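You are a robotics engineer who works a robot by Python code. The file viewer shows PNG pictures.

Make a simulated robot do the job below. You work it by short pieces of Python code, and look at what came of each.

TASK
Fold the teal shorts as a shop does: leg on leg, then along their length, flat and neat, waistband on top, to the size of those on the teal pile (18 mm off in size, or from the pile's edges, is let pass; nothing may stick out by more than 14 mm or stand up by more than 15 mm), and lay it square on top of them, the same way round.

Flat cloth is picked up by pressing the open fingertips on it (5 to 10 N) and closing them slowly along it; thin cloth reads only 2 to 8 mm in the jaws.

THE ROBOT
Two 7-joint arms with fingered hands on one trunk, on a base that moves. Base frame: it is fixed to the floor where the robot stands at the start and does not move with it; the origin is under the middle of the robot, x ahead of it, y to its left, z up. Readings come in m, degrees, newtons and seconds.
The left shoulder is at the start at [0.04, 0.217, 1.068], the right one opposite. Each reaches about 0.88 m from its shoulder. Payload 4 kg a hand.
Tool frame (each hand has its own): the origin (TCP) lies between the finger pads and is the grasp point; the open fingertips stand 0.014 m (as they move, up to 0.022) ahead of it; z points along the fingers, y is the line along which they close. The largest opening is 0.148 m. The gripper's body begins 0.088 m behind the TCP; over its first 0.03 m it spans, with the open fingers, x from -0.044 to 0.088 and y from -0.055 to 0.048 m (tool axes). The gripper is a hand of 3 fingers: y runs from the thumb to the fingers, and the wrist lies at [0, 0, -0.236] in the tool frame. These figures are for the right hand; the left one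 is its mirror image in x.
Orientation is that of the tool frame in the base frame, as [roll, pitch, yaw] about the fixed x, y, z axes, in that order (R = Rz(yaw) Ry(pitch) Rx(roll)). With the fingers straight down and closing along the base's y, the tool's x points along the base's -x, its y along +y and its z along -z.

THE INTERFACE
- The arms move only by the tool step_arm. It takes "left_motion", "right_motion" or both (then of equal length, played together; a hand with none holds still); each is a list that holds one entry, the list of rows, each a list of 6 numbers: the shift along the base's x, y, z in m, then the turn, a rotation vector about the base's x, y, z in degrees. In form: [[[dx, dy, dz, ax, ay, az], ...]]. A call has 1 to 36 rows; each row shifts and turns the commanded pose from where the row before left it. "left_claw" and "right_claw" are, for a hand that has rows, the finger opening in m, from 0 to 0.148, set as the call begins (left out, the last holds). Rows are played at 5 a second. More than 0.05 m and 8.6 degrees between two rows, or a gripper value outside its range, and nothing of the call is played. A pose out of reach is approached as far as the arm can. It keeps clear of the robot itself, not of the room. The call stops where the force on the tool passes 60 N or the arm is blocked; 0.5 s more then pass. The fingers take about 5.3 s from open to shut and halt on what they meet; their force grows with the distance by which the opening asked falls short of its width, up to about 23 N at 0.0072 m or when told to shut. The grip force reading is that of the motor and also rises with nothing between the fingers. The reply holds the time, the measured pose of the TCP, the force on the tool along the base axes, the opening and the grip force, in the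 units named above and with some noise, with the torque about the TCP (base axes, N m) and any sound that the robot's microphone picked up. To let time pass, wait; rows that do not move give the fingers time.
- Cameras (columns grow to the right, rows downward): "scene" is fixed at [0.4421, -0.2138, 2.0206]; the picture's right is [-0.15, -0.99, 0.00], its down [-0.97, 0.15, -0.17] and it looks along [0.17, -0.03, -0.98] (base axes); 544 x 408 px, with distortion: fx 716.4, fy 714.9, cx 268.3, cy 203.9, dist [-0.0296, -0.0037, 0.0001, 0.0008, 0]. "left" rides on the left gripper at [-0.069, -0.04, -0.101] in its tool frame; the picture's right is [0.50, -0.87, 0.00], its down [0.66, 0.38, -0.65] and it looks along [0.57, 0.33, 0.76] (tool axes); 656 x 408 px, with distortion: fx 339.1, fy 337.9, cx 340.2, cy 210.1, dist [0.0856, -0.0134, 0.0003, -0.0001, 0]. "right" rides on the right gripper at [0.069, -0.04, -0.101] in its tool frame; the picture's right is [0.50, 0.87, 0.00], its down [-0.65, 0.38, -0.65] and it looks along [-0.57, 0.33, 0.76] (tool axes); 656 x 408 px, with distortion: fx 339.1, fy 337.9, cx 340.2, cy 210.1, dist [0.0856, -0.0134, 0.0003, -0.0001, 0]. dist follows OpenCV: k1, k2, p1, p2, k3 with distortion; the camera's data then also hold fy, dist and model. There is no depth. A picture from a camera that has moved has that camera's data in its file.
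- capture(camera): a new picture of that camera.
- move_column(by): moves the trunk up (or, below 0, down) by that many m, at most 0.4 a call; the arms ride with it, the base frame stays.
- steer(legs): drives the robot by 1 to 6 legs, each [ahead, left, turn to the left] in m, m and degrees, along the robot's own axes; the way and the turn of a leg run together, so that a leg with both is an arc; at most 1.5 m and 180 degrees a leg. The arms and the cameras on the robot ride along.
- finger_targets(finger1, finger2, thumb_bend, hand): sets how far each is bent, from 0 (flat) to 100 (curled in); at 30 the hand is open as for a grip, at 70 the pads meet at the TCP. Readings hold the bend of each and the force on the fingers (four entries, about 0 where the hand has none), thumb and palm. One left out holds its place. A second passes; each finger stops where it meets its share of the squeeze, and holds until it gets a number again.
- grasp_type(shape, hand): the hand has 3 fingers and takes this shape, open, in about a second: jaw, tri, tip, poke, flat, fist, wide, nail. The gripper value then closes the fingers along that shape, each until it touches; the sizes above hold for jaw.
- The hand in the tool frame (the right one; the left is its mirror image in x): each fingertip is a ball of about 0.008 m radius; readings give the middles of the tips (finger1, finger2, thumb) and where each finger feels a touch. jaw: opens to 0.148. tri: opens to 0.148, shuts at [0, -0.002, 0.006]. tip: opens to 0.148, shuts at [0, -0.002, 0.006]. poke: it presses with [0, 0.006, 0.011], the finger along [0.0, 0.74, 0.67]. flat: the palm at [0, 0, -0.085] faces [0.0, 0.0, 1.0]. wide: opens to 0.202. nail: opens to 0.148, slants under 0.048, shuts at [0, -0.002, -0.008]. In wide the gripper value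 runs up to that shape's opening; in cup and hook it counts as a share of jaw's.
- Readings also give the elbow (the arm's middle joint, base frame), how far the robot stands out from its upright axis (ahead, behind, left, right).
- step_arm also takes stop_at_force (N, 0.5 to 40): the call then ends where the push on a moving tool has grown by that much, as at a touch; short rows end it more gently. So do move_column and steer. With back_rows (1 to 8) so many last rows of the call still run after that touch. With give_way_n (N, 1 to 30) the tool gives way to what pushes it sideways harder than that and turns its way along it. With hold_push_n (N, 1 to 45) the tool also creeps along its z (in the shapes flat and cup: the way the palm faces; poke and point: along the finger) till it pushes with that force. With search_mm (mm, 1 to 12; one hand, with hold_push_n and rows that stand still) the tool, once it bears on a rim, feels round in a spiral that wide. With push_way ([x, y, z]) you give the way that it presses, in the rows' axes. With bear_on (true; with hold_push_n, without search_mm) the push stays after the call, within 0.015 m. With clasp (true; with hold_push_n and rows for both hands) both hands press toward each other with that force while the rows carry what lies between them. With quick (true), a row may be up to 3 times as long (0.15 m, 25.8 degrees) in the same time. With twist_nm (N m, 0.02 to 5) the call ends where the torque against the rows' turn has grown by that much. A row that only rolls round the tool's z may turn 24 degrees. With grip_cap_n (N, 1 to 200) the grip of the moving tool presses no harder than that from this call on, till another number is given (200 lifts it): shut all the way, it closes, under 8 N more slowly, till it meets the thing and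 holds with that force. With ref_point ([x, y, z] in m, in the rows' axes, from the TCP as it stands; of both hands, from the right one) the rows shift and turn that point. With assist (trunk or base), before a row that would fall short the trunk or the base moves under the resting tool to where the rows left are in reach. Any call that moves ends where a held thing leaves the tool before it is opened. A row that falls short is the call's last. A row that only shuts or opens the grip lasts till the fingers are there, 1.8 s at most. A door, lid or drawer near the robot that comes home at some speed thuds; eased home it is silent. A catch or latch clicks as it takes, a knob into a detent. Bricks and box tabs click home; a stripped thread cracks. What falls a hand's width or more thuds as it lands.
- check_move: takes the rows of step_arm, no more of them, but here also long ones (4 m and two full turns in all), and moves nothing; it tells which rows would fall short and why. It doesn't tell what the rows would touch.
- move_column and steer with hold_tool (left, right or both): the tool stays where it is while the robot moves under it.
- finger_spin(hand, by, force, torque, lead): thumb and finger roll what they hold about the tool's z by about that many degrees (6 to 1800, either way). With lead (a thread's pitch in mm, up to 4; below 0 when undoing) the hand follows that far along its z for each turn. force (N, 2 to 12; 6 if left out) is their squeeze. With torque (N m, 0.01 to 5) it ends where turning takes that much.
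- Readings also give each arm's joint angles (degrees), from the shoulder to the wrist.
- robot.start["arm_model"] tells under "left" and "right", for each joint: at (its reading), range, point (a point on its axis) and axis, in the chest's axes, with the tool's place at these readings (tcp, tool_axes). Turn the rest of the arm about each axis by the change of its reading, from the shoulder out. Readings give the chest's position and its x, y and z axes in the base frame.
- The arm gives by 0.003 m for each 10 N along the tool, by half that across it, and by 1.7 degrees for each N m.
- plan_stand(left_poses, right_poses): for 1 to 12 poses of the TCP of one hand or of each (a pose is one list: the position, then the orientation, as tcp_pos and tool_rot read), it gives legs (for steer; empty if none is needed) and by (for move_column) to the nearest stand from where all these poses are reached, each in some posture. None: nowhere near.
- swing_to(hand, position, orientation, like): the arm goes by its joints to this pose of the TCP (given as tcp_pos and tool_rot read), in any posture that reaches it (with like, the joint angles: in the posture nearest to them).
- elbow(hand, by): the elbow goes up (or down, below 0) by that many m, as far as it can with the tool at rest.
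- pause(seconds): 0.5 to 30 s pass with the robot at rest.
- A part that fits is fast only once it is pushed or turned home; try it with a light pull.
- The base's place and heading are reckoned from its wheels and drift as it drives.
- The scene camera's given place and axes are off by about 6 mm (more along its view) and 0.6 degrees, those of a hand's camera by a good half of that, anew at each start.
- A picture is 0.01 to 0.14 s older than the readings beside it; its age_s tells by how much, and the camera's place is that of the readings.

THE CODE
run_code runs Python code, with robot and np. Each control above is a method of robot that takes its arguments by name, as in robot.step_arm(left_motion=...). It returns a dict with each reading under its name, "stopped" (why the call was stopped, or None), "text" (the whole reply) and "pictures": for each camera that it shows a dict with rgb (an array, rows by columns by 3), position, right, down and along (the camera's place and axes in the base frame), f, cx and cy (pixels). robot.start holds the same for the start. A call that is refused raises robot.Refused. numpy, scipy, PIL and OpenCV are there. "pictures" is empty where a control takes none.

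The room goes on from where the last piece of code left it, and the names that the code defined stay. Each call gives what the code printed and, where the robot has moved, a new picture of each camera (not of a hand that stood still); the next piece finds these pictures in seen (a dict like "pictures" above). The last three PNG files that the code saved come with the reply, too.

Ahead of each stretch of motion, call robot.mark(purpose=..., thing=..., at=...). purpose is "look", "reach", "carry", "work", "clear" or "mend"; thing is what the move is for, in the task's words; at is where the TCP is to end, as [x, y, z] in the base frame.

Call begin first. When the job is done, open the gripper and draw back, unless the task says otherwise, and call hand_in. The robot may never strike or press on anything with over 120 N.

Request:
begin()

```text
The code runs in /workdir/runs/start0.
time_s: 0.0
left_tcp_pos: [0.4514, -0.0331, 1.0963]
left_tool_rot: [-180.0, -0.1, 180.0]
left_force: [0.0, 0.0, 0.0]
left_wrist_torque: [0.0, 0.0, 0.0]
left_grip_width: 0.148
left_finger_force: 0.1
left_shape: jaw
left_bend: [30.0, 30.0, 30.0]
left_finger forces: [0.0, 0.0, 0.0, 0.0, 0.0, 0.0]
left_fingertips: [[-0.0713, 0.0406, 0.0058], [0.0708, 0.0414, 0.0065], [0.0, -0.082, 0.0058]]
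left_joint angles: [122.9, 5.5, -89.4, 76.3, -102.9, 125.5, -60.1]
left_elbow: [0.348, 0.222, 1.267]
right_tcp_pos: [0.379, -0.3598, 1.0848]
right_tool_rot: [-180.0, 0.1, 180.0]
right_force: [0.0, 0.0, 0.0]
right_wrist_torque: [0.0, 0.0, 0.0]
right_grip_width: 0.148
right_finger_force: 0.1
right_shape: jaw
right_bend: [30.0, 30.0, 30.0]
right_finger forces: [0.0, 0.1, 0.1, 0.0, 0.1, 0.0]
right_fingertips: [[0.0717, 0.0409, 0.0059], [-0.071, 0.0409, 0.0058], [0.0003, -0.0819, 0.0059]]
right_joint angles: [-11.3, 133.8, 25.1, 105.4, -79.4, 104.1, 85.7]
right_elbow: [0.118, -0.471, 1.32]
trunk travel left (down, up): [-0.238, 0.268]
robot x, y, heading: [0.0027, 0.0007, 0.1]
stands out: [0.55, 0.28, 0.28, 0.55]
chest position: [0.004, -0.0018, 1.0673]
chest axes: [[1.0, 0.0, -0.0038], [0.0, 1.0, 0.0017], [0.0038, -0.0017, 1.0]]
at 0 s; pictures: scene, right, left
```

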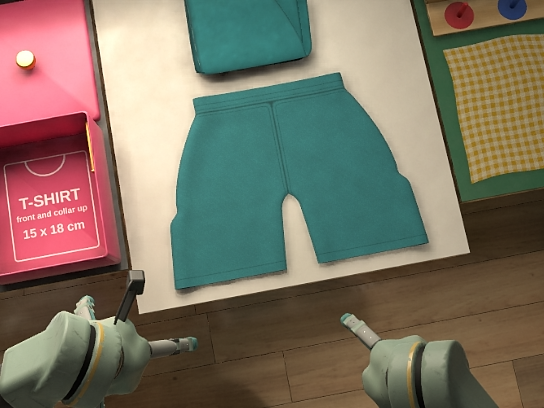

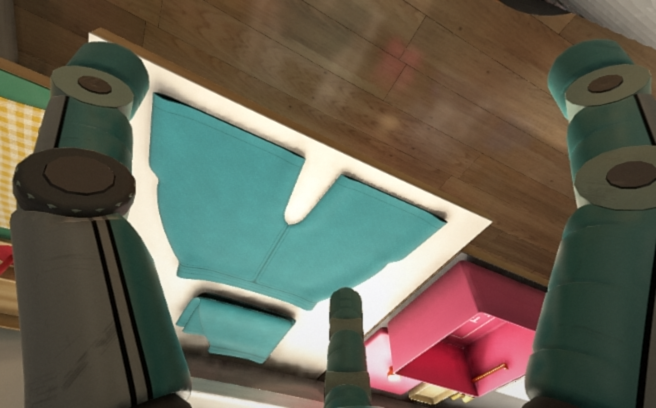

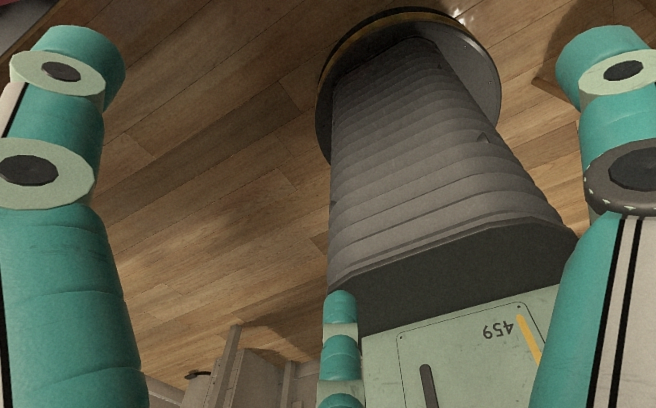

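```python
import cv2, numpy as np
from PIL import Image
S=robot.start
print(S.keys())
for k,v in S['pictures'].items():
    print(k,{a:(b if a!='rgb' else b.shape) for a,b in v.items()})
print(S['arm_model'])
def up(p,name,s=3,box=None):
    im=Image.fromarray(p['rgb'].astype(np.uint8))
    if box: im=im.crop(box)
    im=im.resize((int(im.width*s),int(im.height*s)),Image.BICUBIC); im.save(name)
up(S['pictures']['scene'],'s.png',3)
up(S['pictures']['right'],'r.png',3,(120,20,520,408))
```

```text
dict_keys(['stopped', 'text', 'time_s', 'left_tcp_pos', 'left_tool_rot', 'left_force', 'left_wrist_torque', 'left_grip_width', 'left_finger_force', 'left_shape', 'left_bend', 'left_finger forces', 'left_fingertips', 'left_joint angles', 'left_elbow', 'right_tcp_pos', 'right_tool_rot', 'right_force', 'right_wrist_torque', 'right_grip_width', 'right_finger_force', 'right_shape', 'right_bend', 'right_finger forces', 'right_fingertips', 'right_joint angles', 'right_elbow', 'trunk travel left (down, up)', 'robot x, y, heading', 'stands out', 'chest position', 'chest axes', 'pictures', 'arm_model'])
scene {'position': array([ 0.4421, -0.2138,  2.0206]), 'right': array([-0.1538, -0.9881,  0.    ]), 'down': array([-0.9731,  0.1514, -0.1738]), 'along': array([ 0.1718, -0.0267, -0.9848]), 'f': 716.4, 'cx': 268.3, 'cy': 203.9, 'fy': 714.9, 'dist': array([-0.0296, -0.0037,  0.0001,  0.0008,  0.    ]), 'model': 'radial', 'age_s': 0.071, 'rgb': (408, 544, 3)}
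right {'position': array([ 0.3107, -0.4004,  1.185 ]), 'right': array([-0.5004,  0.8658, -0.001 ]), 'down': array([0.6538, 0.3785, 0.6553]), 'along': array([ 0.5677,  0.3273, -0.7553]), 'f': 339.1, 'cx': 340.2, 'cy': 210.1, 'fy': 337.9, 'dist': array([ 0.0856, -0.0134,  0.0003, -0.0001,  0.    ]), 'model': 'radial', 'age_s': 0.09, 'rgb': (408, 656, 3)}
left {'position': array([ 0.5197, -0.0732,  1.1973]), 'right': array([-4.996e-01, -8.663e-01,  7.000e-04]), 'down': array([-0.6548,  0.3781,  0.6545]), 'along': array([-0.5672,  0.3265, -0.7562]), 'f': 339.1, 'cx': 340.2, 'cy': 210.1, 'fy': 337.9, 'dist': array([ 0.0856, -0.0134,  0.0003, -0.0001,  0.    ]), 'model': 'radial', 'age_s': 0.07, 'rgb': (408, 656, 3)}
{'left': {'at': [122.89, 5.48, -89.41, 76.29, -102.95, 125.47, -60.12], 'range': [[-66.0, 170.0], [-23.0, 147.0], [-147.0, 147.0], [2.0, 144.0], [-164.0, 164.0], [-164.0, 164.0], [-172.0, 172.0]], 'point': [[0.036, 0.1482, 0.0007], [0.036, 0.2184, 0.0006], [0.1273, 0.2289, 0.0601], [0.3427, 0.2236, 0.201], [0.3906, 0.1496, 0.2332], [0.4415, -0.0287, 0.269], [0.4419, -0.0289, 0.214]], 'axis': [[0.0, -1.0, 0.0017], [-0.5462, 0.0014, 0.8377], [-0.8339, -0.0964, -0.5435], [0.5469, -0.0116, -0.8371], [-0.2699, 0.9441, -0.1894], [0.4277, 0.7525, 0.5008], [-0.0065, 0.0028, 1.0]], 'slides': [False, False, False, False, False, False, False], 'tcp': [0.4431, -0.0294, 0.0333], 'tool_axes': [[-1.0, -0.0006, -0.0065], [-0.0006, 1.0, -0.0028], [0.0065, -0.0028, -1.0]]}, 'right': {'at': [-11.3, 133.85, 25.1, 105.39, -79.36, 104.14, 85.7], 'range': [[-66.0, 170.0], [-23.0, 147.0], [-147.0, 147.0], [2.0, 144.0], [-164.0, 164.0], [-164.0, 164.0], [-172.0, 172.0]], 'point': [[0.036, -0.1446, 0.0012], [0.036, -0.2148, 0.0013], [0.0506, -0.2937, 0.0759], [0.1131, -0.4689, 0.2538], [0.2026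, -0.4452, 0.2693], [0.3684, -0.3556, 0.258], [0.369, -0.3557, 0.203]], 'axis': [[0.0, -1.0, 0.0017], [-0.9813, 0.0003, 0.1923], [0.1332, -0.72, 0.681], [-0.2907, 0.6285, 0.7214], [0.8782, 0.4746, -0.0597], [0.0694, 0.8623, -0.5017], [0.0098, -0.0025, -1.0]], 'slides': [False, False, False, False, False, False, False], 'tcp': [0.3707, -0.3562, 0.0223], 'tool_axes': [[-1.0, -0.0005, -0.0098], [-0.0005, 1.0, -0.0025], [0.0098, -0.0025, -1.0]]}}
at 0 s; pictures: s.png, r.png
```

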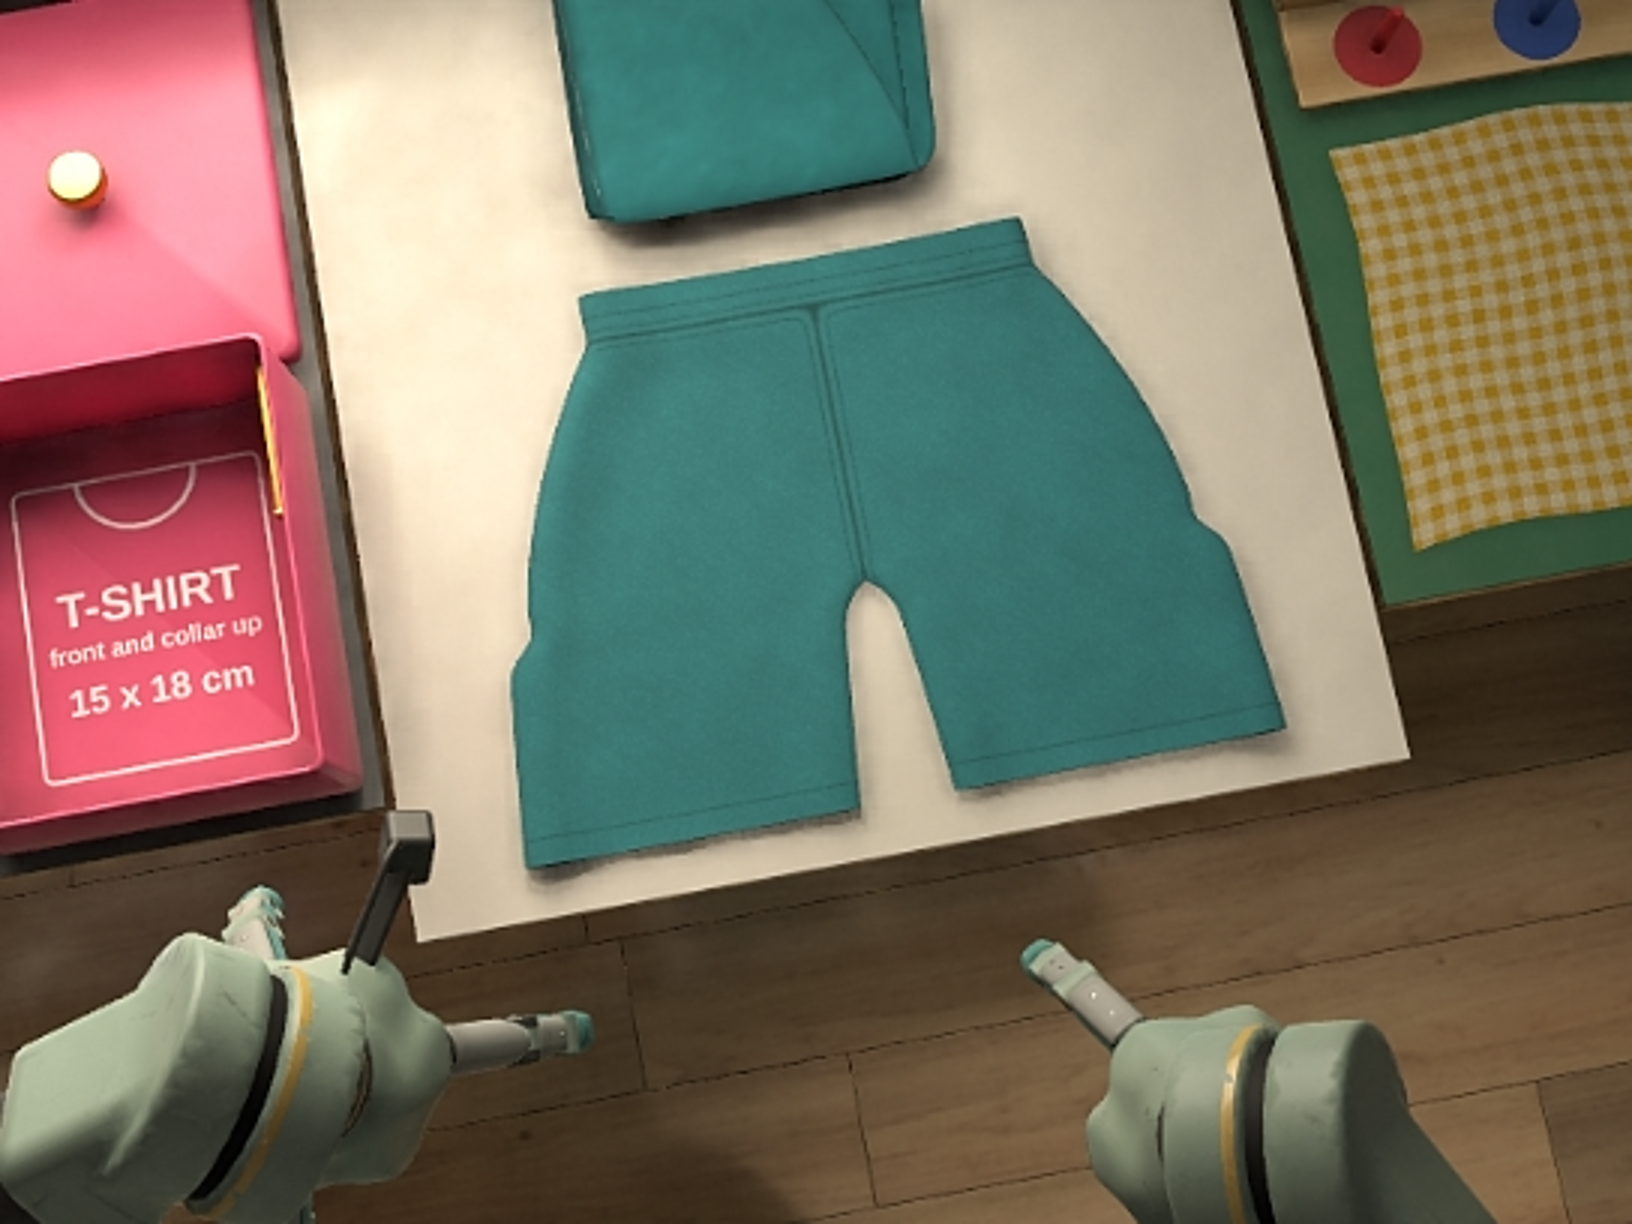

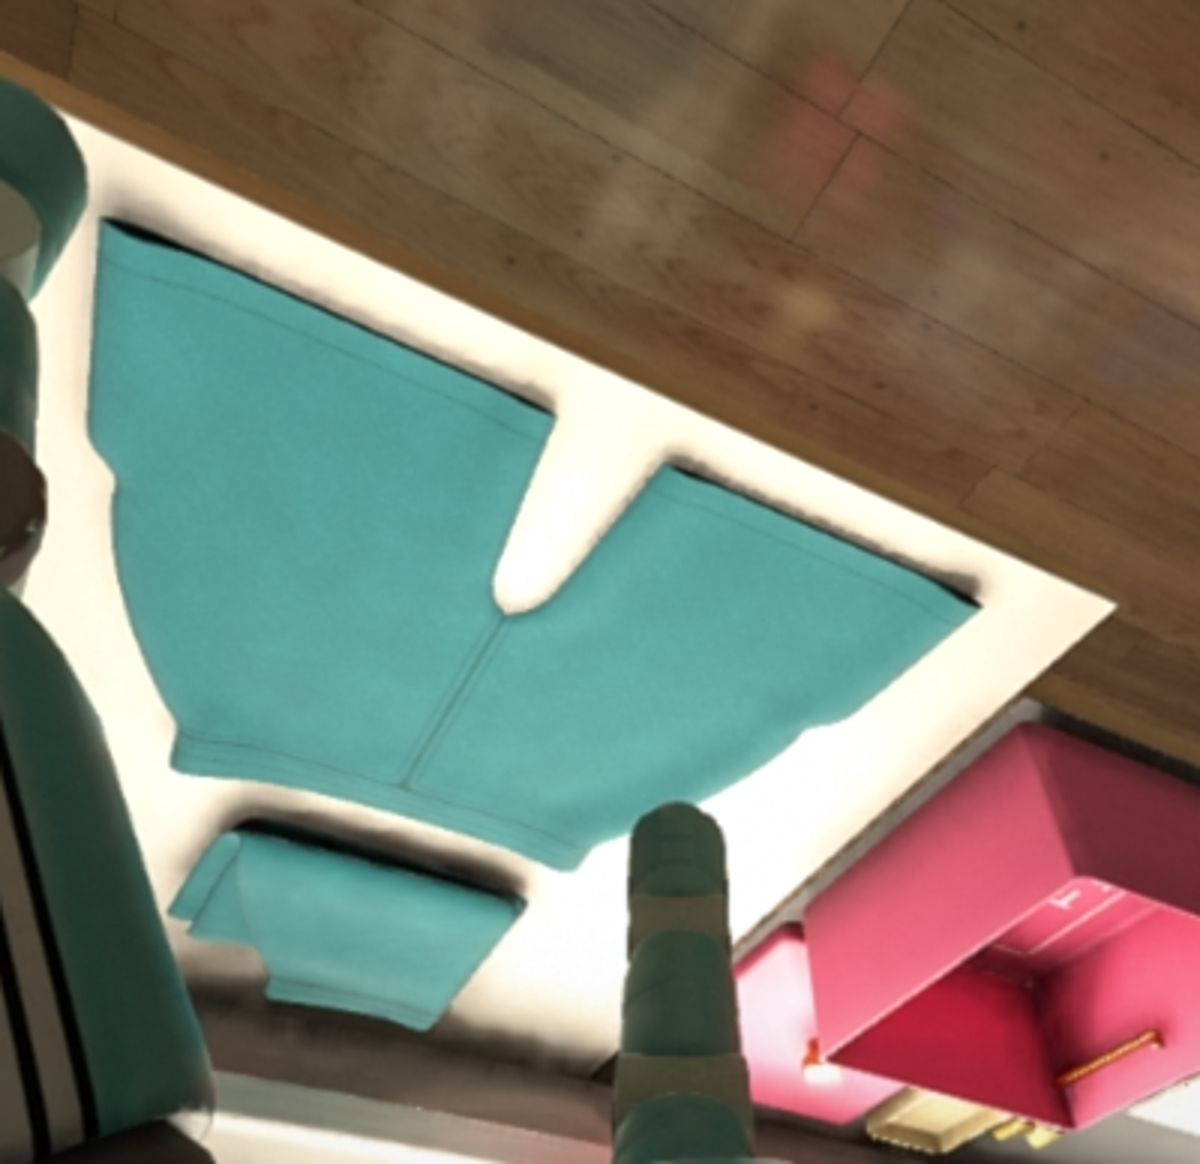

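```python
def K(p): return np.array([[p['f'],0,p['cx']],[0,p['fy'],p['cy']],[0,0,1.]])
def ray(p,uv):
    n=cv2.undistortPoints(np.array([[uv]],float),K(p),np.array(p['dist']))[0,0]
    d=n[0]*np.array(p['right'])+n[1]*np.array(p['down'])+np.array(p['along'])
    return np.array(p['position']),d/np.linalg.norm(d)
def onz(p,uv,z):
    o,d=ray(p,uv); return o+d*(z-o[2])/d[2]
def tri(obs):
    A=np.zeros((3,3));b=np.zeros(3);R=[]
    for p,uv in obs:
        o,d=ray(p,uv);M=np.eye(3)-np.outer(d,d);A+=M;b+=M@o;R.append((o,M))
    X=np.linalg.solve(A,b)
    return X,[round(float(np.linalg.norm(M@(X-o))),4) for o,M in R]
def proj(p,X):
    X=np.atleast_2d(X)-np.array(p['position'])
    c=np.stack([X@p['right'],X@p['down'],X@p['along']],1)
    x=c[:,0]/c[:,2];y=c[:,1]/c[:,2];k1,k2,p1,p2,k3=p['dist'];r2=x*x+y*y
    f=1+k1*r2+k2*r2*r2
    xd=x*f+2*p1*x*y+p2*(r2+2*x*x);yd=y*f+p1*(r2+2*y*y)+2*p2*x*y
    return np.stack([xd*p['f']+p['cx'],yd*p['fy']+p['cy']],1)
sc0=S['pictures']['scene'];r0=S['pictures']['right']
s3=lambda u,v:((u+.5)/3-.5,(v+.5)/3-.5)
r3=lambda u,v:((u+.5)/3-.5+120,(v+.5)/3-.5+20)
F={'hemLo':((528,868),(980,605)),'hemLi':((860,810),(668,464)),'hemRi':((957,791),(555,416)),'hemRo':((1285,727),(103,218)),'crotch':((866,581),(508,613)),'wL':((580,297),(574,870)),'wR':((1020,217),(172,768)),'tabL':((417,942),(1117,605)),'seam':((815,308),(405,785)),'pileNL':((592,217),(526,903)),'pileNR':((925,168),(232,833))}
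np.set_printoptions(precision=4,suppress=True)
for k,(a,b) in F.items():
    print(k,*tri([(sc0,s3(*a)),(r0,r3(*b))]))
```

```text
hemLo [ 0.539  -0.0711  0.7916] [0.0053, 0.0053]
hemLi [ 0.5394 -0.262   0.8013] [0.0029, 0.0029]
hemRi [ 0.541  -0.3181  0.8036] [0.0029, 0.0029]
hemRo [ 0.5464 -0.5029  0.8101] [0.002, 0.002]
crotch [ 0.6697 -0.2854  0.7941] [0.0011, 0.0011]
wL [ 0.8675 -0.1452  0.7925] [0.0021, 0.0021]
wR [ 0.8708 -0.4074  0.8049] [0.0018, 0.0018]
tabL [ 0.5083 -0.0013  0.7817] [0.0057, 0.0057]
seam [ 0.8378 -0.2803  0.7923] [0.0006, 0.0006]
pileNL [ 0.9144 -0.1589  0.7966] [0.0017, 0.0017]
pileNR [ 0.9083 -0.3586  0.8105] [0.0008, 0.0008]
at 0 s; pictures: none, as the robot has not moved
```

```python
def ortho(p,z,xr=(0.45,1.25),yr=(-0.65,0.05),res=0.0007,grid=True):
    xs=np.arange(xr[1],xr[0],-res);ys=np.arange(yr[1],yr[0],-res)
    XX,YY=np.meshgrid(xs,ys,indexing='ij')
    P=np.stack([XX.ravel(),YY.ravel(),np.full(XX.size,z)],1)
    uv=proj(p,P).reshape(XX.shape+(2,)).astype(np.float32)
    c=(P-np.array(p['position']));dep=c@np.array(p['along']);rr=np.hypot(c@np.array(p['right']),c@np.array(p['down']))/np.maximum(dep,1e-6)
    bad=((dep<=0)|(rr>1.6)).reshape(XX.shape); uv[bad]=-10
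    im=cv2.remap(p['rgb'].astype(np.uint8),uv[...,0],uv[...,1],cv2.INTER_CUBIC)
    if grid:
        ov=im.copy()
        for x in np.arange(np.ceil(xr[0]/0.05)*0.05,xr[1],0.05):
            r=int(round((xr[1]-x)/res));cv2.line(ov,(0,r),(im.shape[1],r),(255,255,0),1)
        for y in np.arange(np.ceil(yr[0]/0.05)*0.05,yr[1],0.05):
            c=int(round((yr[1]-y)/res));cv2.line(ov,(c,0),(c,im.shape[0]),(255,255,0),1)
        im=cv2.addWeighted(ov,0.35,im,0.65,0)
        for x in np.arange(np.ceil(xr[0]/0.05)*0.05,xr[1],0.05):
            r=int(round((xr[1]-x)/res));cv2.putText(im,'%.2f'%x,(2,r-2),0,0.45,(255,0,0),1)
        for y in np.arange(np.ceil(yr[0]/0.05)*0.05,yr[1],0.05):
            c=int(round((yr[1]-y)/res));cv2.putText(im,'%.2f'%y,(c+2,12),0,0.45,(255,0,0),1)
    return im
def sv(im,n): Image.fromarray(im).save(n)
sv(ortho(sc0,0.797),'o1.png');sv(ortho(r0,0.797),'o2.png')
up(r0,'r2.png',8,(160,270,320,390))
```

```text
at 0 s; pictures: o1.png, o2.png, r2.png
```

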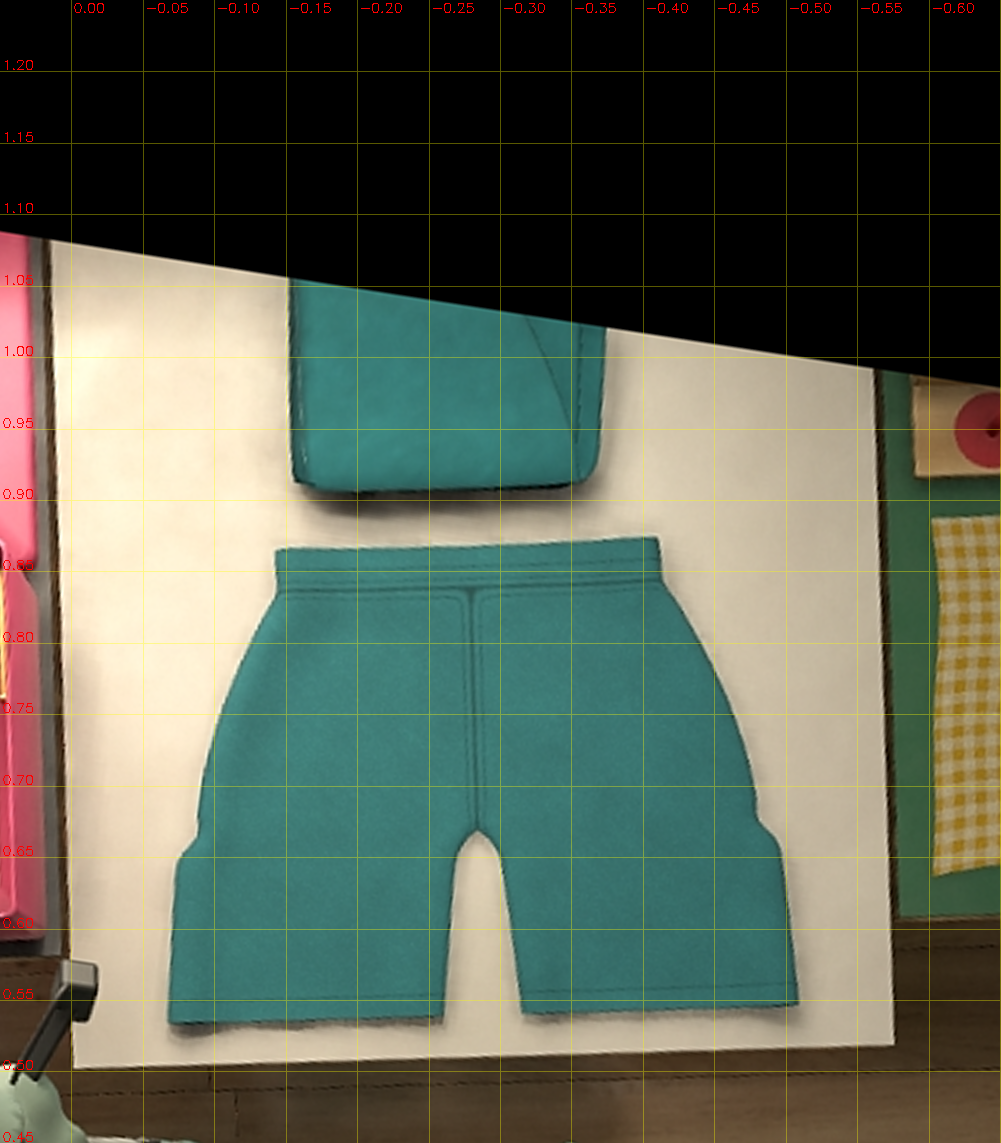

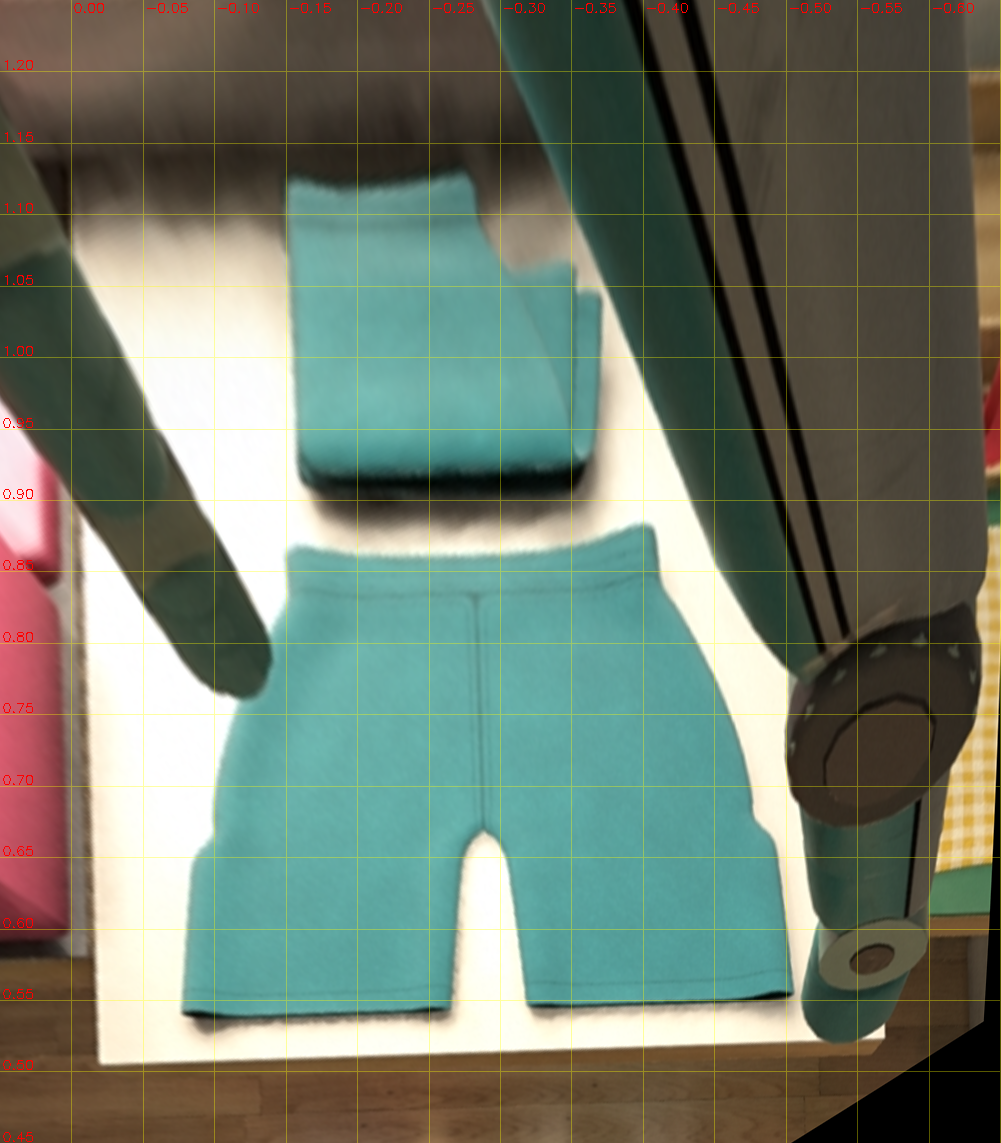

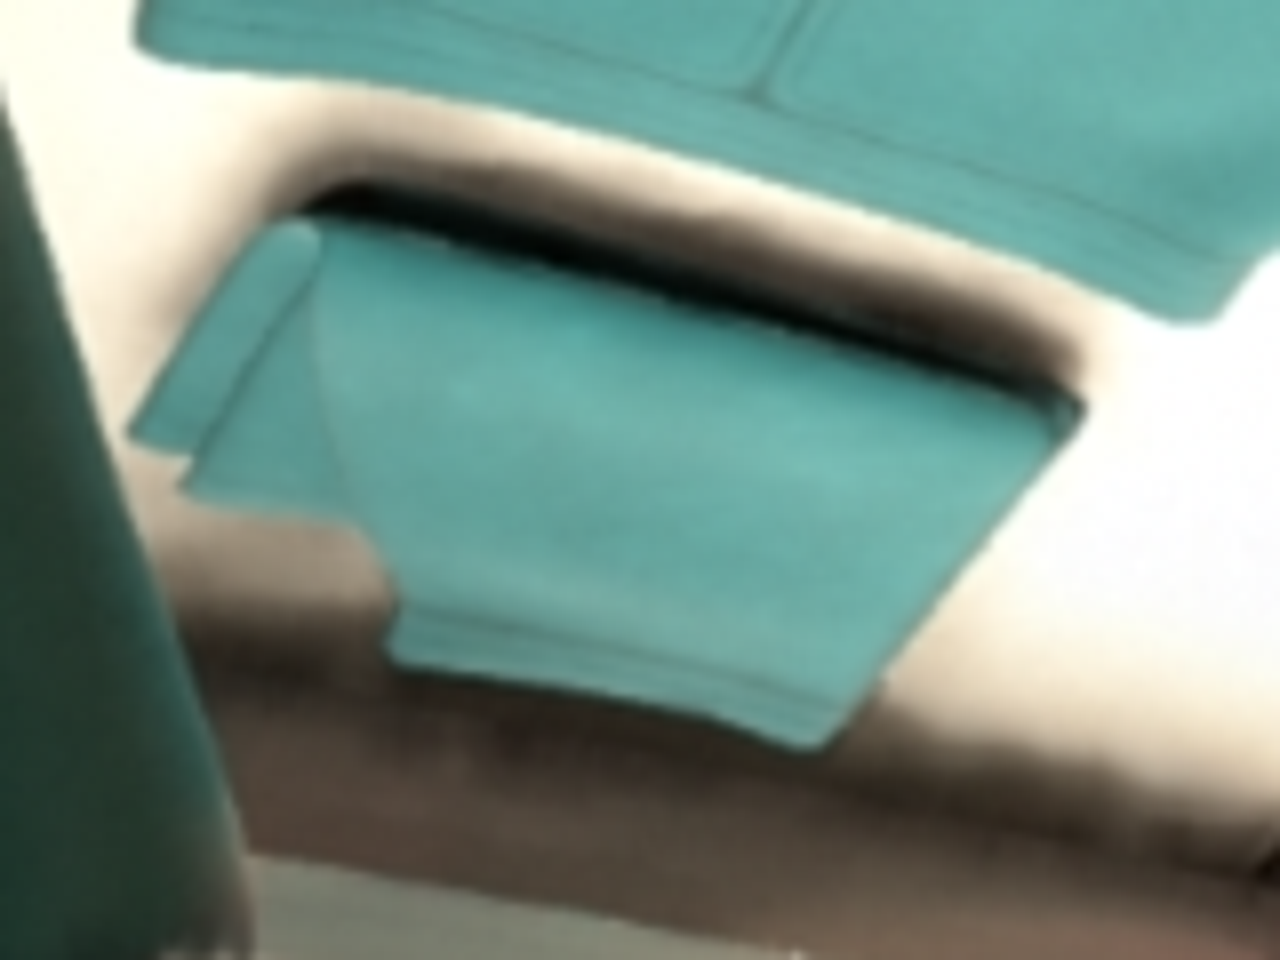

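```python
l0=S['pictures']['left']
up(l0,'l.png',2.4)
up(r0,'r.png',2.4)
sv(ortho(l0,0.0,xr=(-1.0,1.2),yr=(-1.2,1.2),res=0.002,grid=False),'o1.png')
for uv in [(316,100),(325,55),(360,20),(415,5),(470,22),(500,70),(500,120)]:
    print(uv,[onz(l0,uv,z)[:2] for z in (0.0,0.1,0.2,0.3)])
for uv in [(330,150),(328,290),(575,235),(490,125),(440,45),(362,340),(560,288),(398,335),(525,300)]:
    o,d=ray(l0,uv); t=-(o[:2]@d[:2])/(d[:2]@d[:2]); print(uv,o+t*d, 'x=.12',o+d*(0.12-o[0])/d[0])
print(robot.plan_stand(left_poses=[[0.92,-0.17,0.83,180,0,90],[0.70,-0.29,0.80,180,0,90]],right_poses=[[0.92,-0.35,0.83,180,0,90],[0.7,-0.46,0.80,180,0,90]]))
```

```text
(316, 100) [array([0.1233, 0.2555]), array([0.1564, 0.2281]), array([0.1895, 0.2006]), array([0.2226, 0.1731])]
(325, 55) [array([0.2356, 0.1476]), array([0.2593, 0.1292]), array([0.2831, 0.1107]), array([0.3068, 0.0923])]
(360, 20) [array([0.2664, 0.0013]), array([ 0.2875, -0.0049]), array([ 0.3087, -0.0111]), array([ 0.3298, -0.0173])]
(415, 5) [array([ 0.217 , -0.1587]), array([ 0.2423, -0.1515]), array([ 0.2676, -0.1444]), array([ 0.2928, -0.1372])]
(470, 22) [array([ 0.0882, -0.287 ]), array([ 0.1242, -0.2692]), array([ 0.1603, -0.2513]), array([ 0.1963, -0.2335])]
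(500, 70) [array([-0.1052, -0.3343]), array([-0.053 , -0.3125]), array([-0.0008, -0.2907]), array([ 0.0514, -0.2689])]
(500, 120) [array([-0.29  , -0.2946]), array([-0.2224, -0.2761]), array([-0.1548, -0.2576]), array([-0.0871, -0.2391])]
(330, 150) [0.1223 0.1869 0.4023] x=.12 [0.12   0.1884 0.3977]
(328, 290) [0.1161 0.183  0.8518] x=.12 [0.12   0.1805 0.8551]
(575, 235) [ 0.0444 -0.1864  0.8416] x=.12 [ 0.12   -0.1684  0.8982]
(490, 125) [ 0.0416 -0.1824  0.4919] x=.12 [ 0.12   -0.1645  0.6076]
(440, 45) [ 0.05   -0.1941 -0.0618] x=.12 [ 0.12   -0.1761  0.1259]
(362, 340) [0.0716 0.1462 0.9289] x=.12 [0.12   0.1225 0.9579]
(560, 288) [ 0.0177 -0.1377  0.8987] x=.12 [ 0.12   -0.1246  0.9596]
(398, 335) [0.0358 0.1001 0.916 ] x=.12 [0.12   0.0699 0.9649]
(525, 300) [ 0.0032 -0.0912  0.8948] x=.12 [ 0.12   -0.0871  0.9632]
{'stopped': None, 'text': 'legs: [[0.375, -0.225, 0.0]]\nby: -0.2', 'legs': [[0.375, -0.225, 0.0]], 'by': -0.2, 'pictures': {}}
at 0 s; pictures: scene, l.png, r.png, o1.png
```

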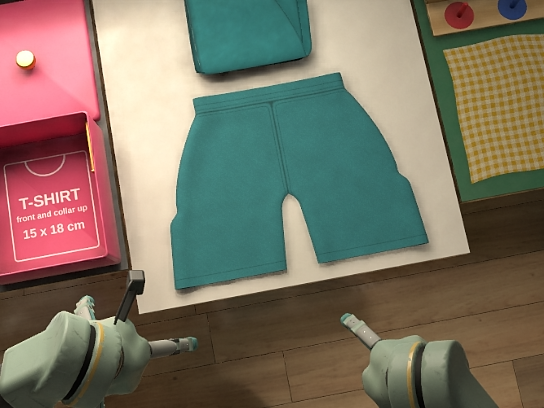

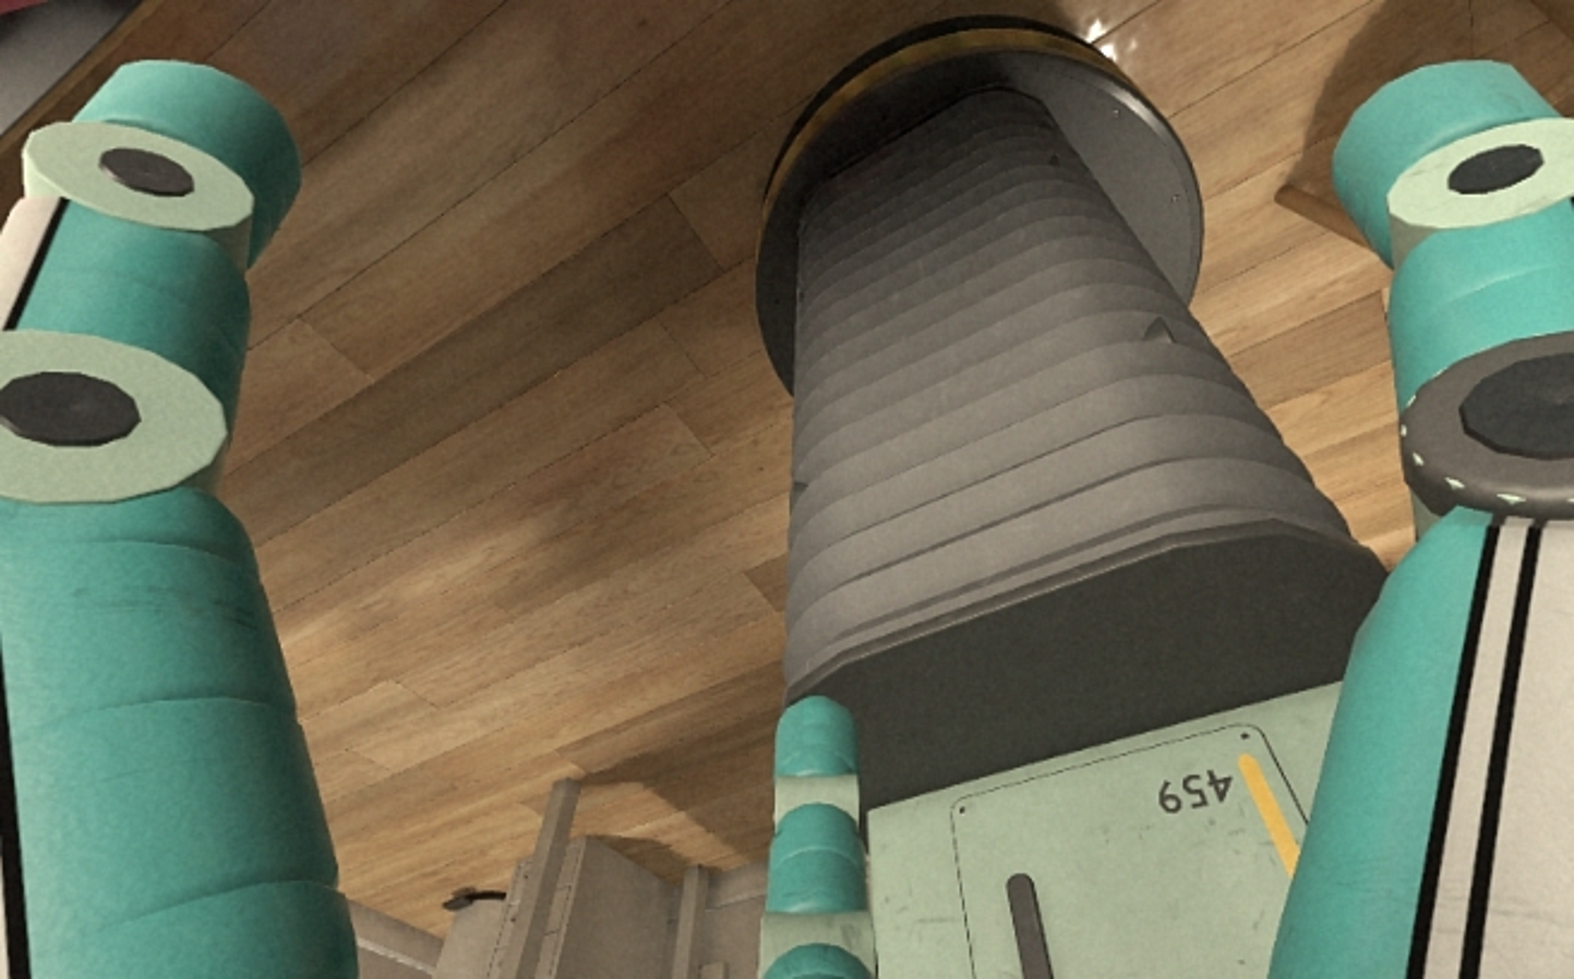

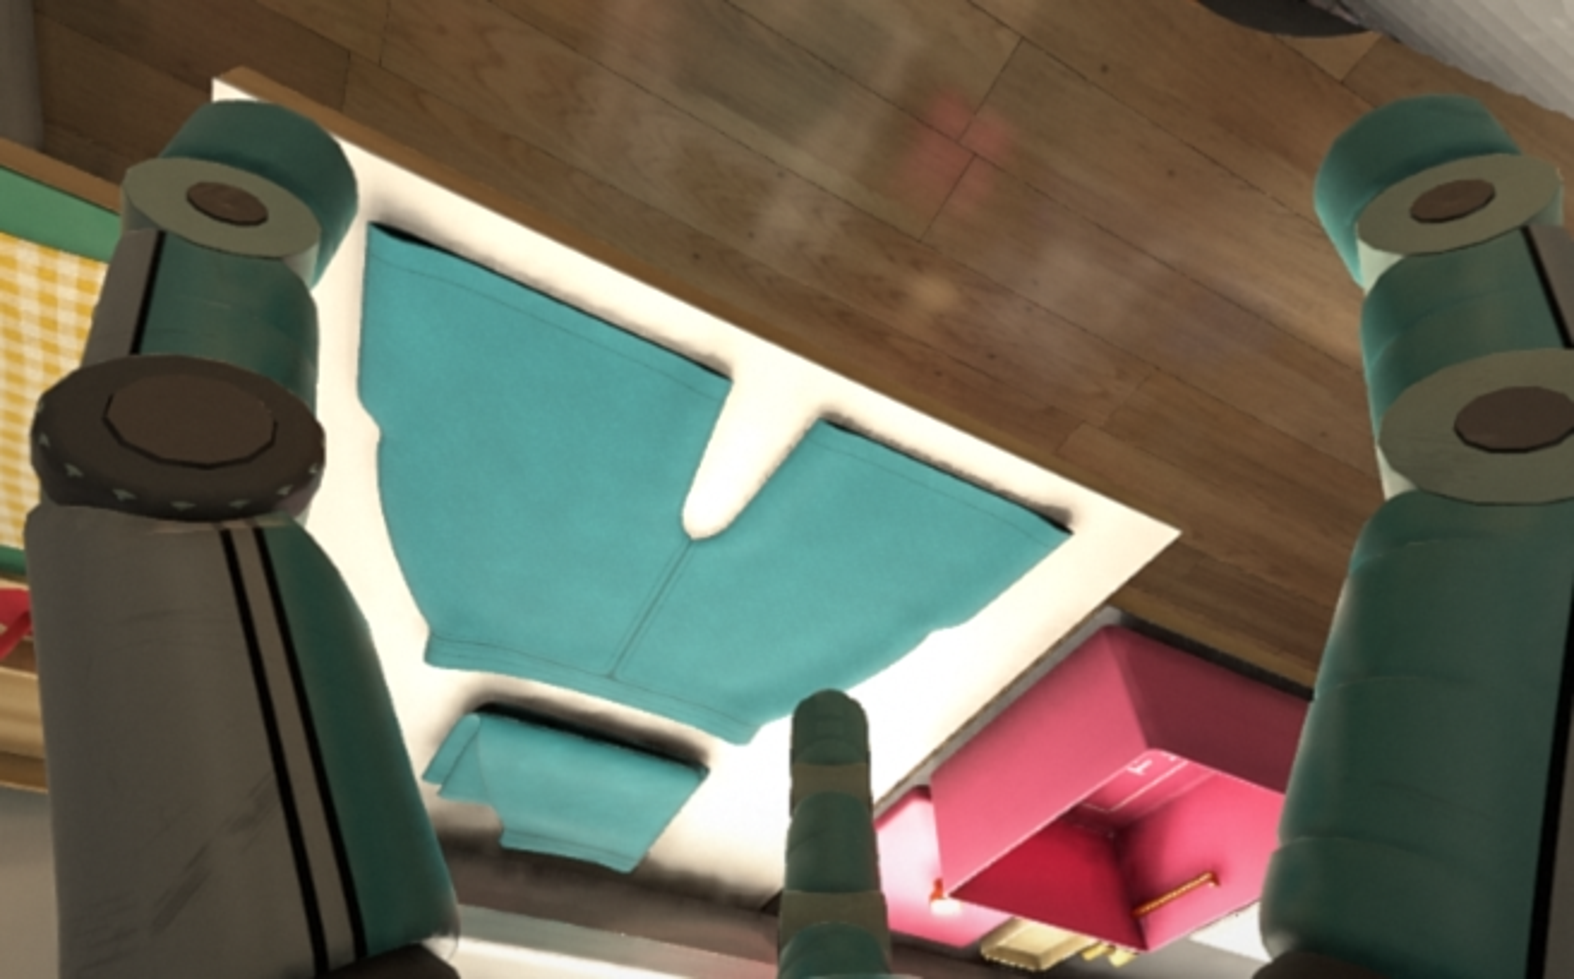

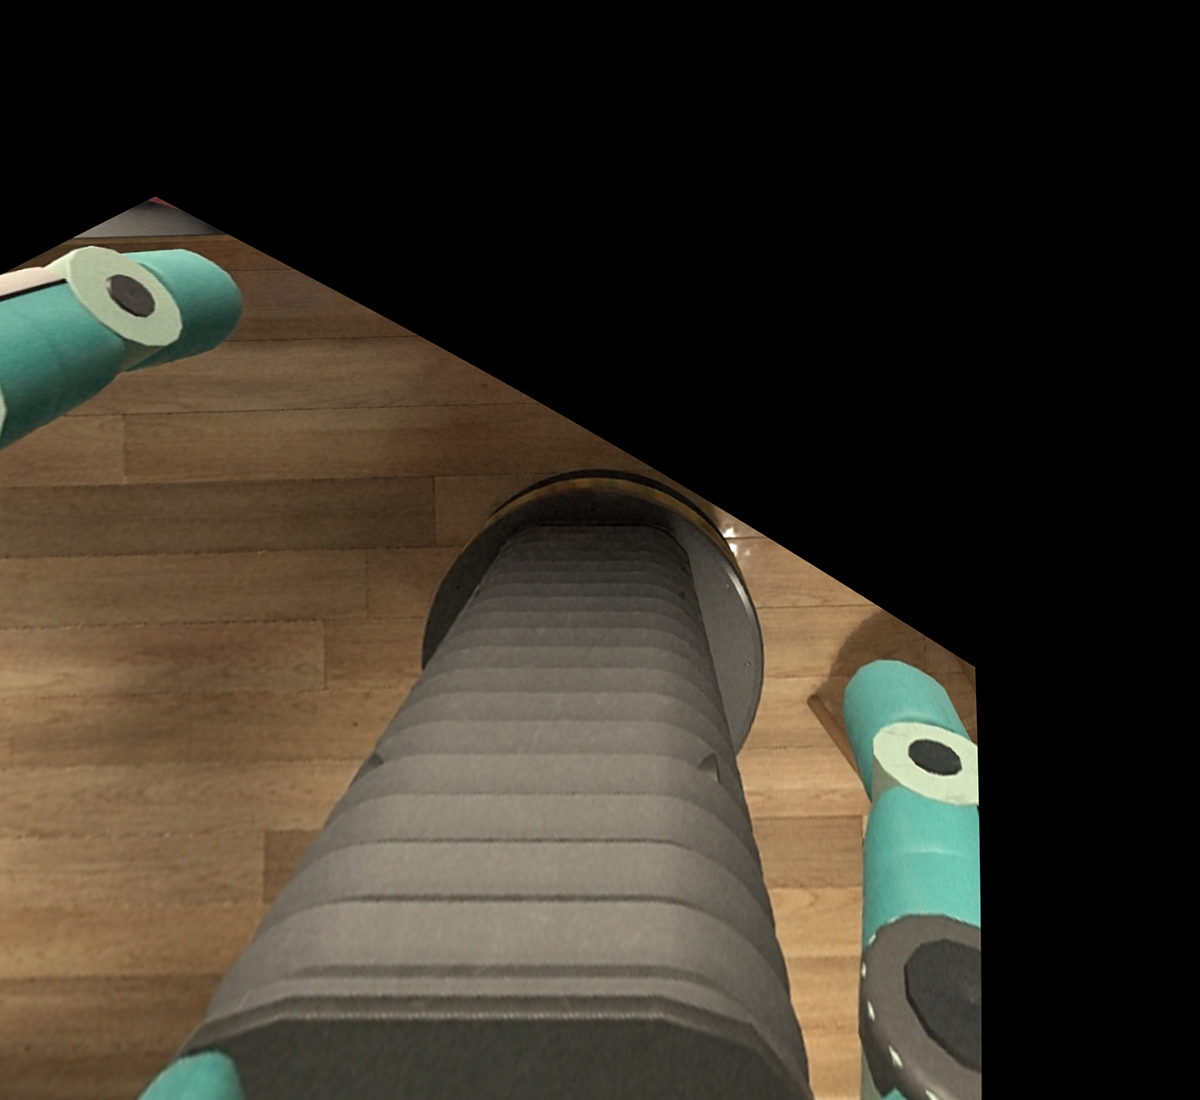

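```python
from scipy.spatial.transform import Rotation as Rot, Slerp
def RPY(r): return Rot.from_euler('xyz',r,degrees=True)
def RV(v): return Rot.from_rotvec(np.radians(v))
def down(yaw): return RPY([180,0,yaw])   # yaw 0: thumb at +y ; yaw 90: thumb at -x ; yaw -90: thumb at +x
def rows_from(p0,R0,poses):
    rows=[];p=np.array(p0,float);R=R0
    for q,Q in poses:
        q=np.array(q,float)
        rows.append([float(a) for a in list(q-p)+list(np.degrees((Q*R.inv()).as_rotvec()))]);p=q;R=Q
    return rows
cur={h:(np.array(S[h+'_tcp_pos']),RPY(S[h+'_tool_rot'])) for h in ('left','right')}
def test(base,dz,L,Rr,hd=0):
    Rb=RV([0,0,-hd])
    f=lambda P:[(Rb.apply(np.array(q)-np.array([base[0],base[1],dz])),Rb*Q) for q,Q in P]
    r=robot.check_move(left_motion=[rows_from(*cur['left'],f(L))],right_motion=[rows_from(*cur['right'],f(Rr))])
    return r
zt=0.80
for base,dz in [((0.25,-0.30),0.0),((0.25,-0.30),0.1),((0.27,-0.33),0.05)]:
  for sl in (1,-1):
   for sr in (1,-1):
    L=[([0.77,-0.25,1.03],down(sl*90)),([0.84,-0.17,0.92],down(0)),([0.84,-0.17,zt],down(0)),([0.84,-0.28,zt+0.1],RV([10,0,0])*RV([0,-10,0])*down(0)),([0.845,-0.38,zt+0.01],RV([25,0,0])*RV([0,-20,0])*down(0))]
    Rr=[([0.58,-0.45,1.0],down(sr*90)),([0.57,-0.2,0.9],down(0)),([0.565,-0.10,zt],down(0)),([0.57,-0.285,zt+0.18],RV([20,0,0])*down(0)),([0.575,-0.47,zt+0.01],RV([40,0,0])*down(0))]
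    print(base,dz,sl,sr,test(base,dz,L,Rr)['text'])
```

```text
, 5 (row 2: joint 7 at its end (1 is at the shoulder); short by 0.126 m and 74.0 degrees; another posture of the arm reaches the last pose; with assist the robot looks for a place from which the rows are in reach)
right hand would fall short: row 1, 2, 3, 4, 5 (row 1: joint 2, 7 at its end (1 is at the shoulder); short by 0.084 m and 33.0 degrees; another posture of the arm reaches the last pose; with assist the robot looks for a place from which the rows are in reach)
left fingertips at the last pose, as now bent (base frame): [[0.529, -0.103, 0.767], [0.662, -0.124, 0.811], [0.596, -0.002, 0.841]]
right fingertips at the last pose, as now bent (base frame): [[0.395, -0.196, 0.78], [0.253, -0.197, 0.781], [0.324, -0.102, 0.86]]
(0.25, -0.3) 0.0 1 -1 left hand would fall short: row 2, 3, 4, 5 (row 2: joint 7 at its end (1 is at the shoulder); short by 0.126 m and 74.0 degrees; another posture of the arm reaches the last pose; with assist the robot looks for a place from which the rows are in reach)
right hand would fall short: row 2, 3, 4, 5 (row 2: joint 2 at its end (1 is at the shoulder); short by 0.229 m and 77.0 degrees; another posture of the arm reaches the last pose; with assist the robot looks for a place from which the rows are in reach)
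left fingertips at the last pose, as now bent (base frame): [[0.529, -0.103, 0.767], [0.662, -0.124, 0.811], [0.596, -0.002, 0.841]]
right fingertips at the last pose, as now bent (base frame): [[0.395, -0.196, 0.78], [0.253, -0.197, 0.781], [0.324, -0.102, 0.86]]
(0.25, -0.3) 0.0 -1 1 right hand would fall short: row 1, 2, 3, 4, 5 (row 1: joint 2, 7 at its end (1 is at the shoulder); short by 0.084 m and 33.0 degrees; another posture of the arm reaches the last pose; with assist the robot looks for a place from which the rows are in reach)
left fingertips at the last pose, as now bent (base frame): [[0.529, -0.103, 0.767], [0.662, -0.124, 0.811], [0.596, -0.002, 0.841]]
right fingertips at the last pose, as now bent (base frame): [[0.395, -0.196, 0.78], [0.253, -0.197, 0.781], [0.324, -0.102, 0.86]]
(0.25, -0.3) 0.0 -1 -1 right hand would fall short: row 2, 3, 4, 5 (row 2: joint 2 at its end (1 is at the shoulder); short by 0.229 m and 77.0 degrees; another posture of the arm reaches the last pose; with assist the robot looks for a place from which the rows are in reach)
left fingertips at the last pose, as now bent (base frame): [[0.529, -0.103, 0.767], [0.662, -0.124, 0.811], [0.596, -0.002, 0.841]]
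right fingertips at the last pose, as now bent (base frame): [[0.395, -0.196, 0.78], [0.253, -0.197, 0.781], [0.324, -0.102, 0.86]]
(0.25, -0.3) 0.1 1 1 left hand would fall short: row 2, 3, 4, 5 (row 2: joint 7 at its end (1 is at the shoulder); short by 0.11 m and 65.0 degrees; another posture of the arm reaches the last pose; with assist the robot looks for a place from which the rows are in reach)
right hand would fall short: row 1, 2, 3, 4, 5 (row 1: joint 2, 7 at its end (1 is at the shoulder); short by 0.121 m and 38.0 degrees; another posture of the arm reaches the last pose; with assist the robot looks for a place from which the rows are in reach)
left fingertips at the last pose, as now bent (base frame): [[0.529, -0.103, 0.667], [0.662, -0.124, 0.711], [0.596, -0.002, 0.741]]
right fingertips at the last pose, as now bent (base frame): [[0.395, -0.196, 0.68], [0.253, -0.197, 0.681], [0.324, -0.102, 0.76]]
(0.25, -0.3) 0.1 1 -1 left hand would fall short: row 2, 3, 4, 5 (row 2: joint 7 at its end (1 is at the shoulder); short by 0.11 m and 65.0 degrees; another posture of the arm reaches the last pose; with assist the robot looks for a place from which the rows are in reach)
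right hand would fall short: row 2, 3, 4, 5 (row 2: joint 1, 2 at its end (1 is at the shoulder); short by 0.238 m and 79.0 degrees; another posture of the arm reaches the last pose; with assist the robot looks for a place from which the rows are in reach)
left fingertips at the last pose, as now bent (base frame): [[0.529, -0.103, 0.667], [0.662, -0.124, 0.711], [0.596, -0.002, 0.741]]
right fingertips at the last pose, as now bent (base frame): [[0.395, -0.196, 0.68], [0.253, -0.197, 0.681], [0.324, -0.102, 0.76]]
(0.25, -0.3) 0.1 -1 1 right hand would fall short: row 1, 2, 3, 4, 5 (row 1: joint 2, 7 at its end (1 is at the shoulder); short by 0.121 m and 38.0 degrees; another posture of the arm reaches the last pose; with assist the robot looks for a place from which the rows are in reach)
left fingertips at the last pose, as now bent (base frame): [[0.529, -0.103, 0.667], [0.662, -0.124, 0.711], [0.596, -0.002, 0.741]]
right fingertips at the last pose, as now bent (base frame): [[0.395, -0.196, 0.68], [0.253, -0.197, 0.681], [0.324, -0.102, 0.76]]
(0.25, -0.3) 0.1 -1 -1 right hand would fall short: row 2, 3, 4, 5 (row 2: joint 1, 2 at its end (1 is at the shoulder); short by 0.238 m and 79.0 degrees; another posture of the arm reaches the last pose; with assist the robot looks for a place from which the rows are in reach)
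left fingertips at the last pose, as now bent (base frame): [[0.529, -0.103, 0.667], [0.662, -0.124, 0.711], [0.596, -0.002, 0.741]]
right fingertips at the last pose, as now bent (base frame): [[0.395, -0.196, 0.68], [0.253, -0.197, 0.681], [0.324, -0.102, 0.76]]
(0.27, -0.33) 0.05 1 1 left hand would fall short: row 2, 3, 4, 5 (row 2: joint 7 at its end (1 is at the shoulder); short by 0.114 m and 67.0 degrees; another posture of the arm reaches the last pose; with assist the robot looks for a place from which the rows are in reach)
right hand would fall short: row 1, 2, 3, 4, 5 (row 1: joint 2, 7 at its end (1 is at the shoulder); short by 0.121 m and 38.0 degrees; another posture of the arm reaches the last pose; with assist the robot looks for a place from which the rows are in reach)
left fingertips at the last pose, as now bent (base frame): [[0.509, -0.073, 0.717], [0.642, -0.094, 0.761], [0.576, 0.028, 0.791]]
right fingertips at the last pose, as now bent (base frame): [[0.375, -0.166, 0.73], [0.233, -0.167, 0.731], [0.304, -0.072, 0.81]]
(0.27, -0.33) 0.05 1 -1 left hand would fall short: row 2, 3, 4, 5 (row 2: joint 7 at its end (1 is at the shoulder); short by 0.114 m and 67.0 degrees; another posture of the arm reaches the last pose; with assist the robot looks for a place from which the rows are in reach)
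right hand would fall short: row 2, 3, 4, 5 (row 2: joint 1, 2 at its end (1 is at the shoulder); short by 0.264 m and 88.0 degrees; another posture of the arm reaches the last pose; with assist the robot looks for a place from which the rows are in reach)
left fingertips at the last pose, as now bent (base frame): [[0.509, -0.073, 0.717], [0.642, -0.094, 0.761], [0.576, 0.028, 0.791]]
right fingertips at the last pose, as now bent (base frame): [[0.375, -0.166, 0.73], [0.233, -0.167, 0.731], [0.304, -0.072, 0.81]]
(0.27, -0.33) 0.05 -1 1 right hand would fall short: row 1, 2, 3, 4, 5 (row 1: joint 2, 7 at its end (1 is at the shoulder); short by 0.121 m and 38.0 degrees; another posture of the arm reaches the last pose; with assist the robot looks for a place from which the rows are in reach)
left fingertips at the last pose, as now bent (base frame): [[0.509, -0.073, 0.717], [0.642, -0.094, 0.761], [0.576, 0.028, 0.791]]
right fingertips at the last pose, as now bent (base frame): [[0.375, -0.166, 0.73], [0.233, -0.167, 0.731], [0.304, -0.072, 0.81]]
(0.27, -0.33) 0.05 -1 -1 right hand would fall short: row 2, 3, 4, 5 (row 2: joint 1, 2 at its end (1 is at the shoulder); short by 0.264 m and 88.0 degrees; another posture of the arm reaches the last pose; with assist the robot looks for a place from which the rows are in reach)
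left fingertips at the last pose, as now bent (base frame): [[0.509, -0.073, 0.717], [0.642, -0.094, 0.761], [0.576, 0.028, 0.791]]
right fingertips at the last pose, as now bent (base frame): [[0.375, -0.166, 0.73], [0.233, -0.167, 0.731], [0.304, -0.072, 0.81]]
at 0 s; pictures: scene
```

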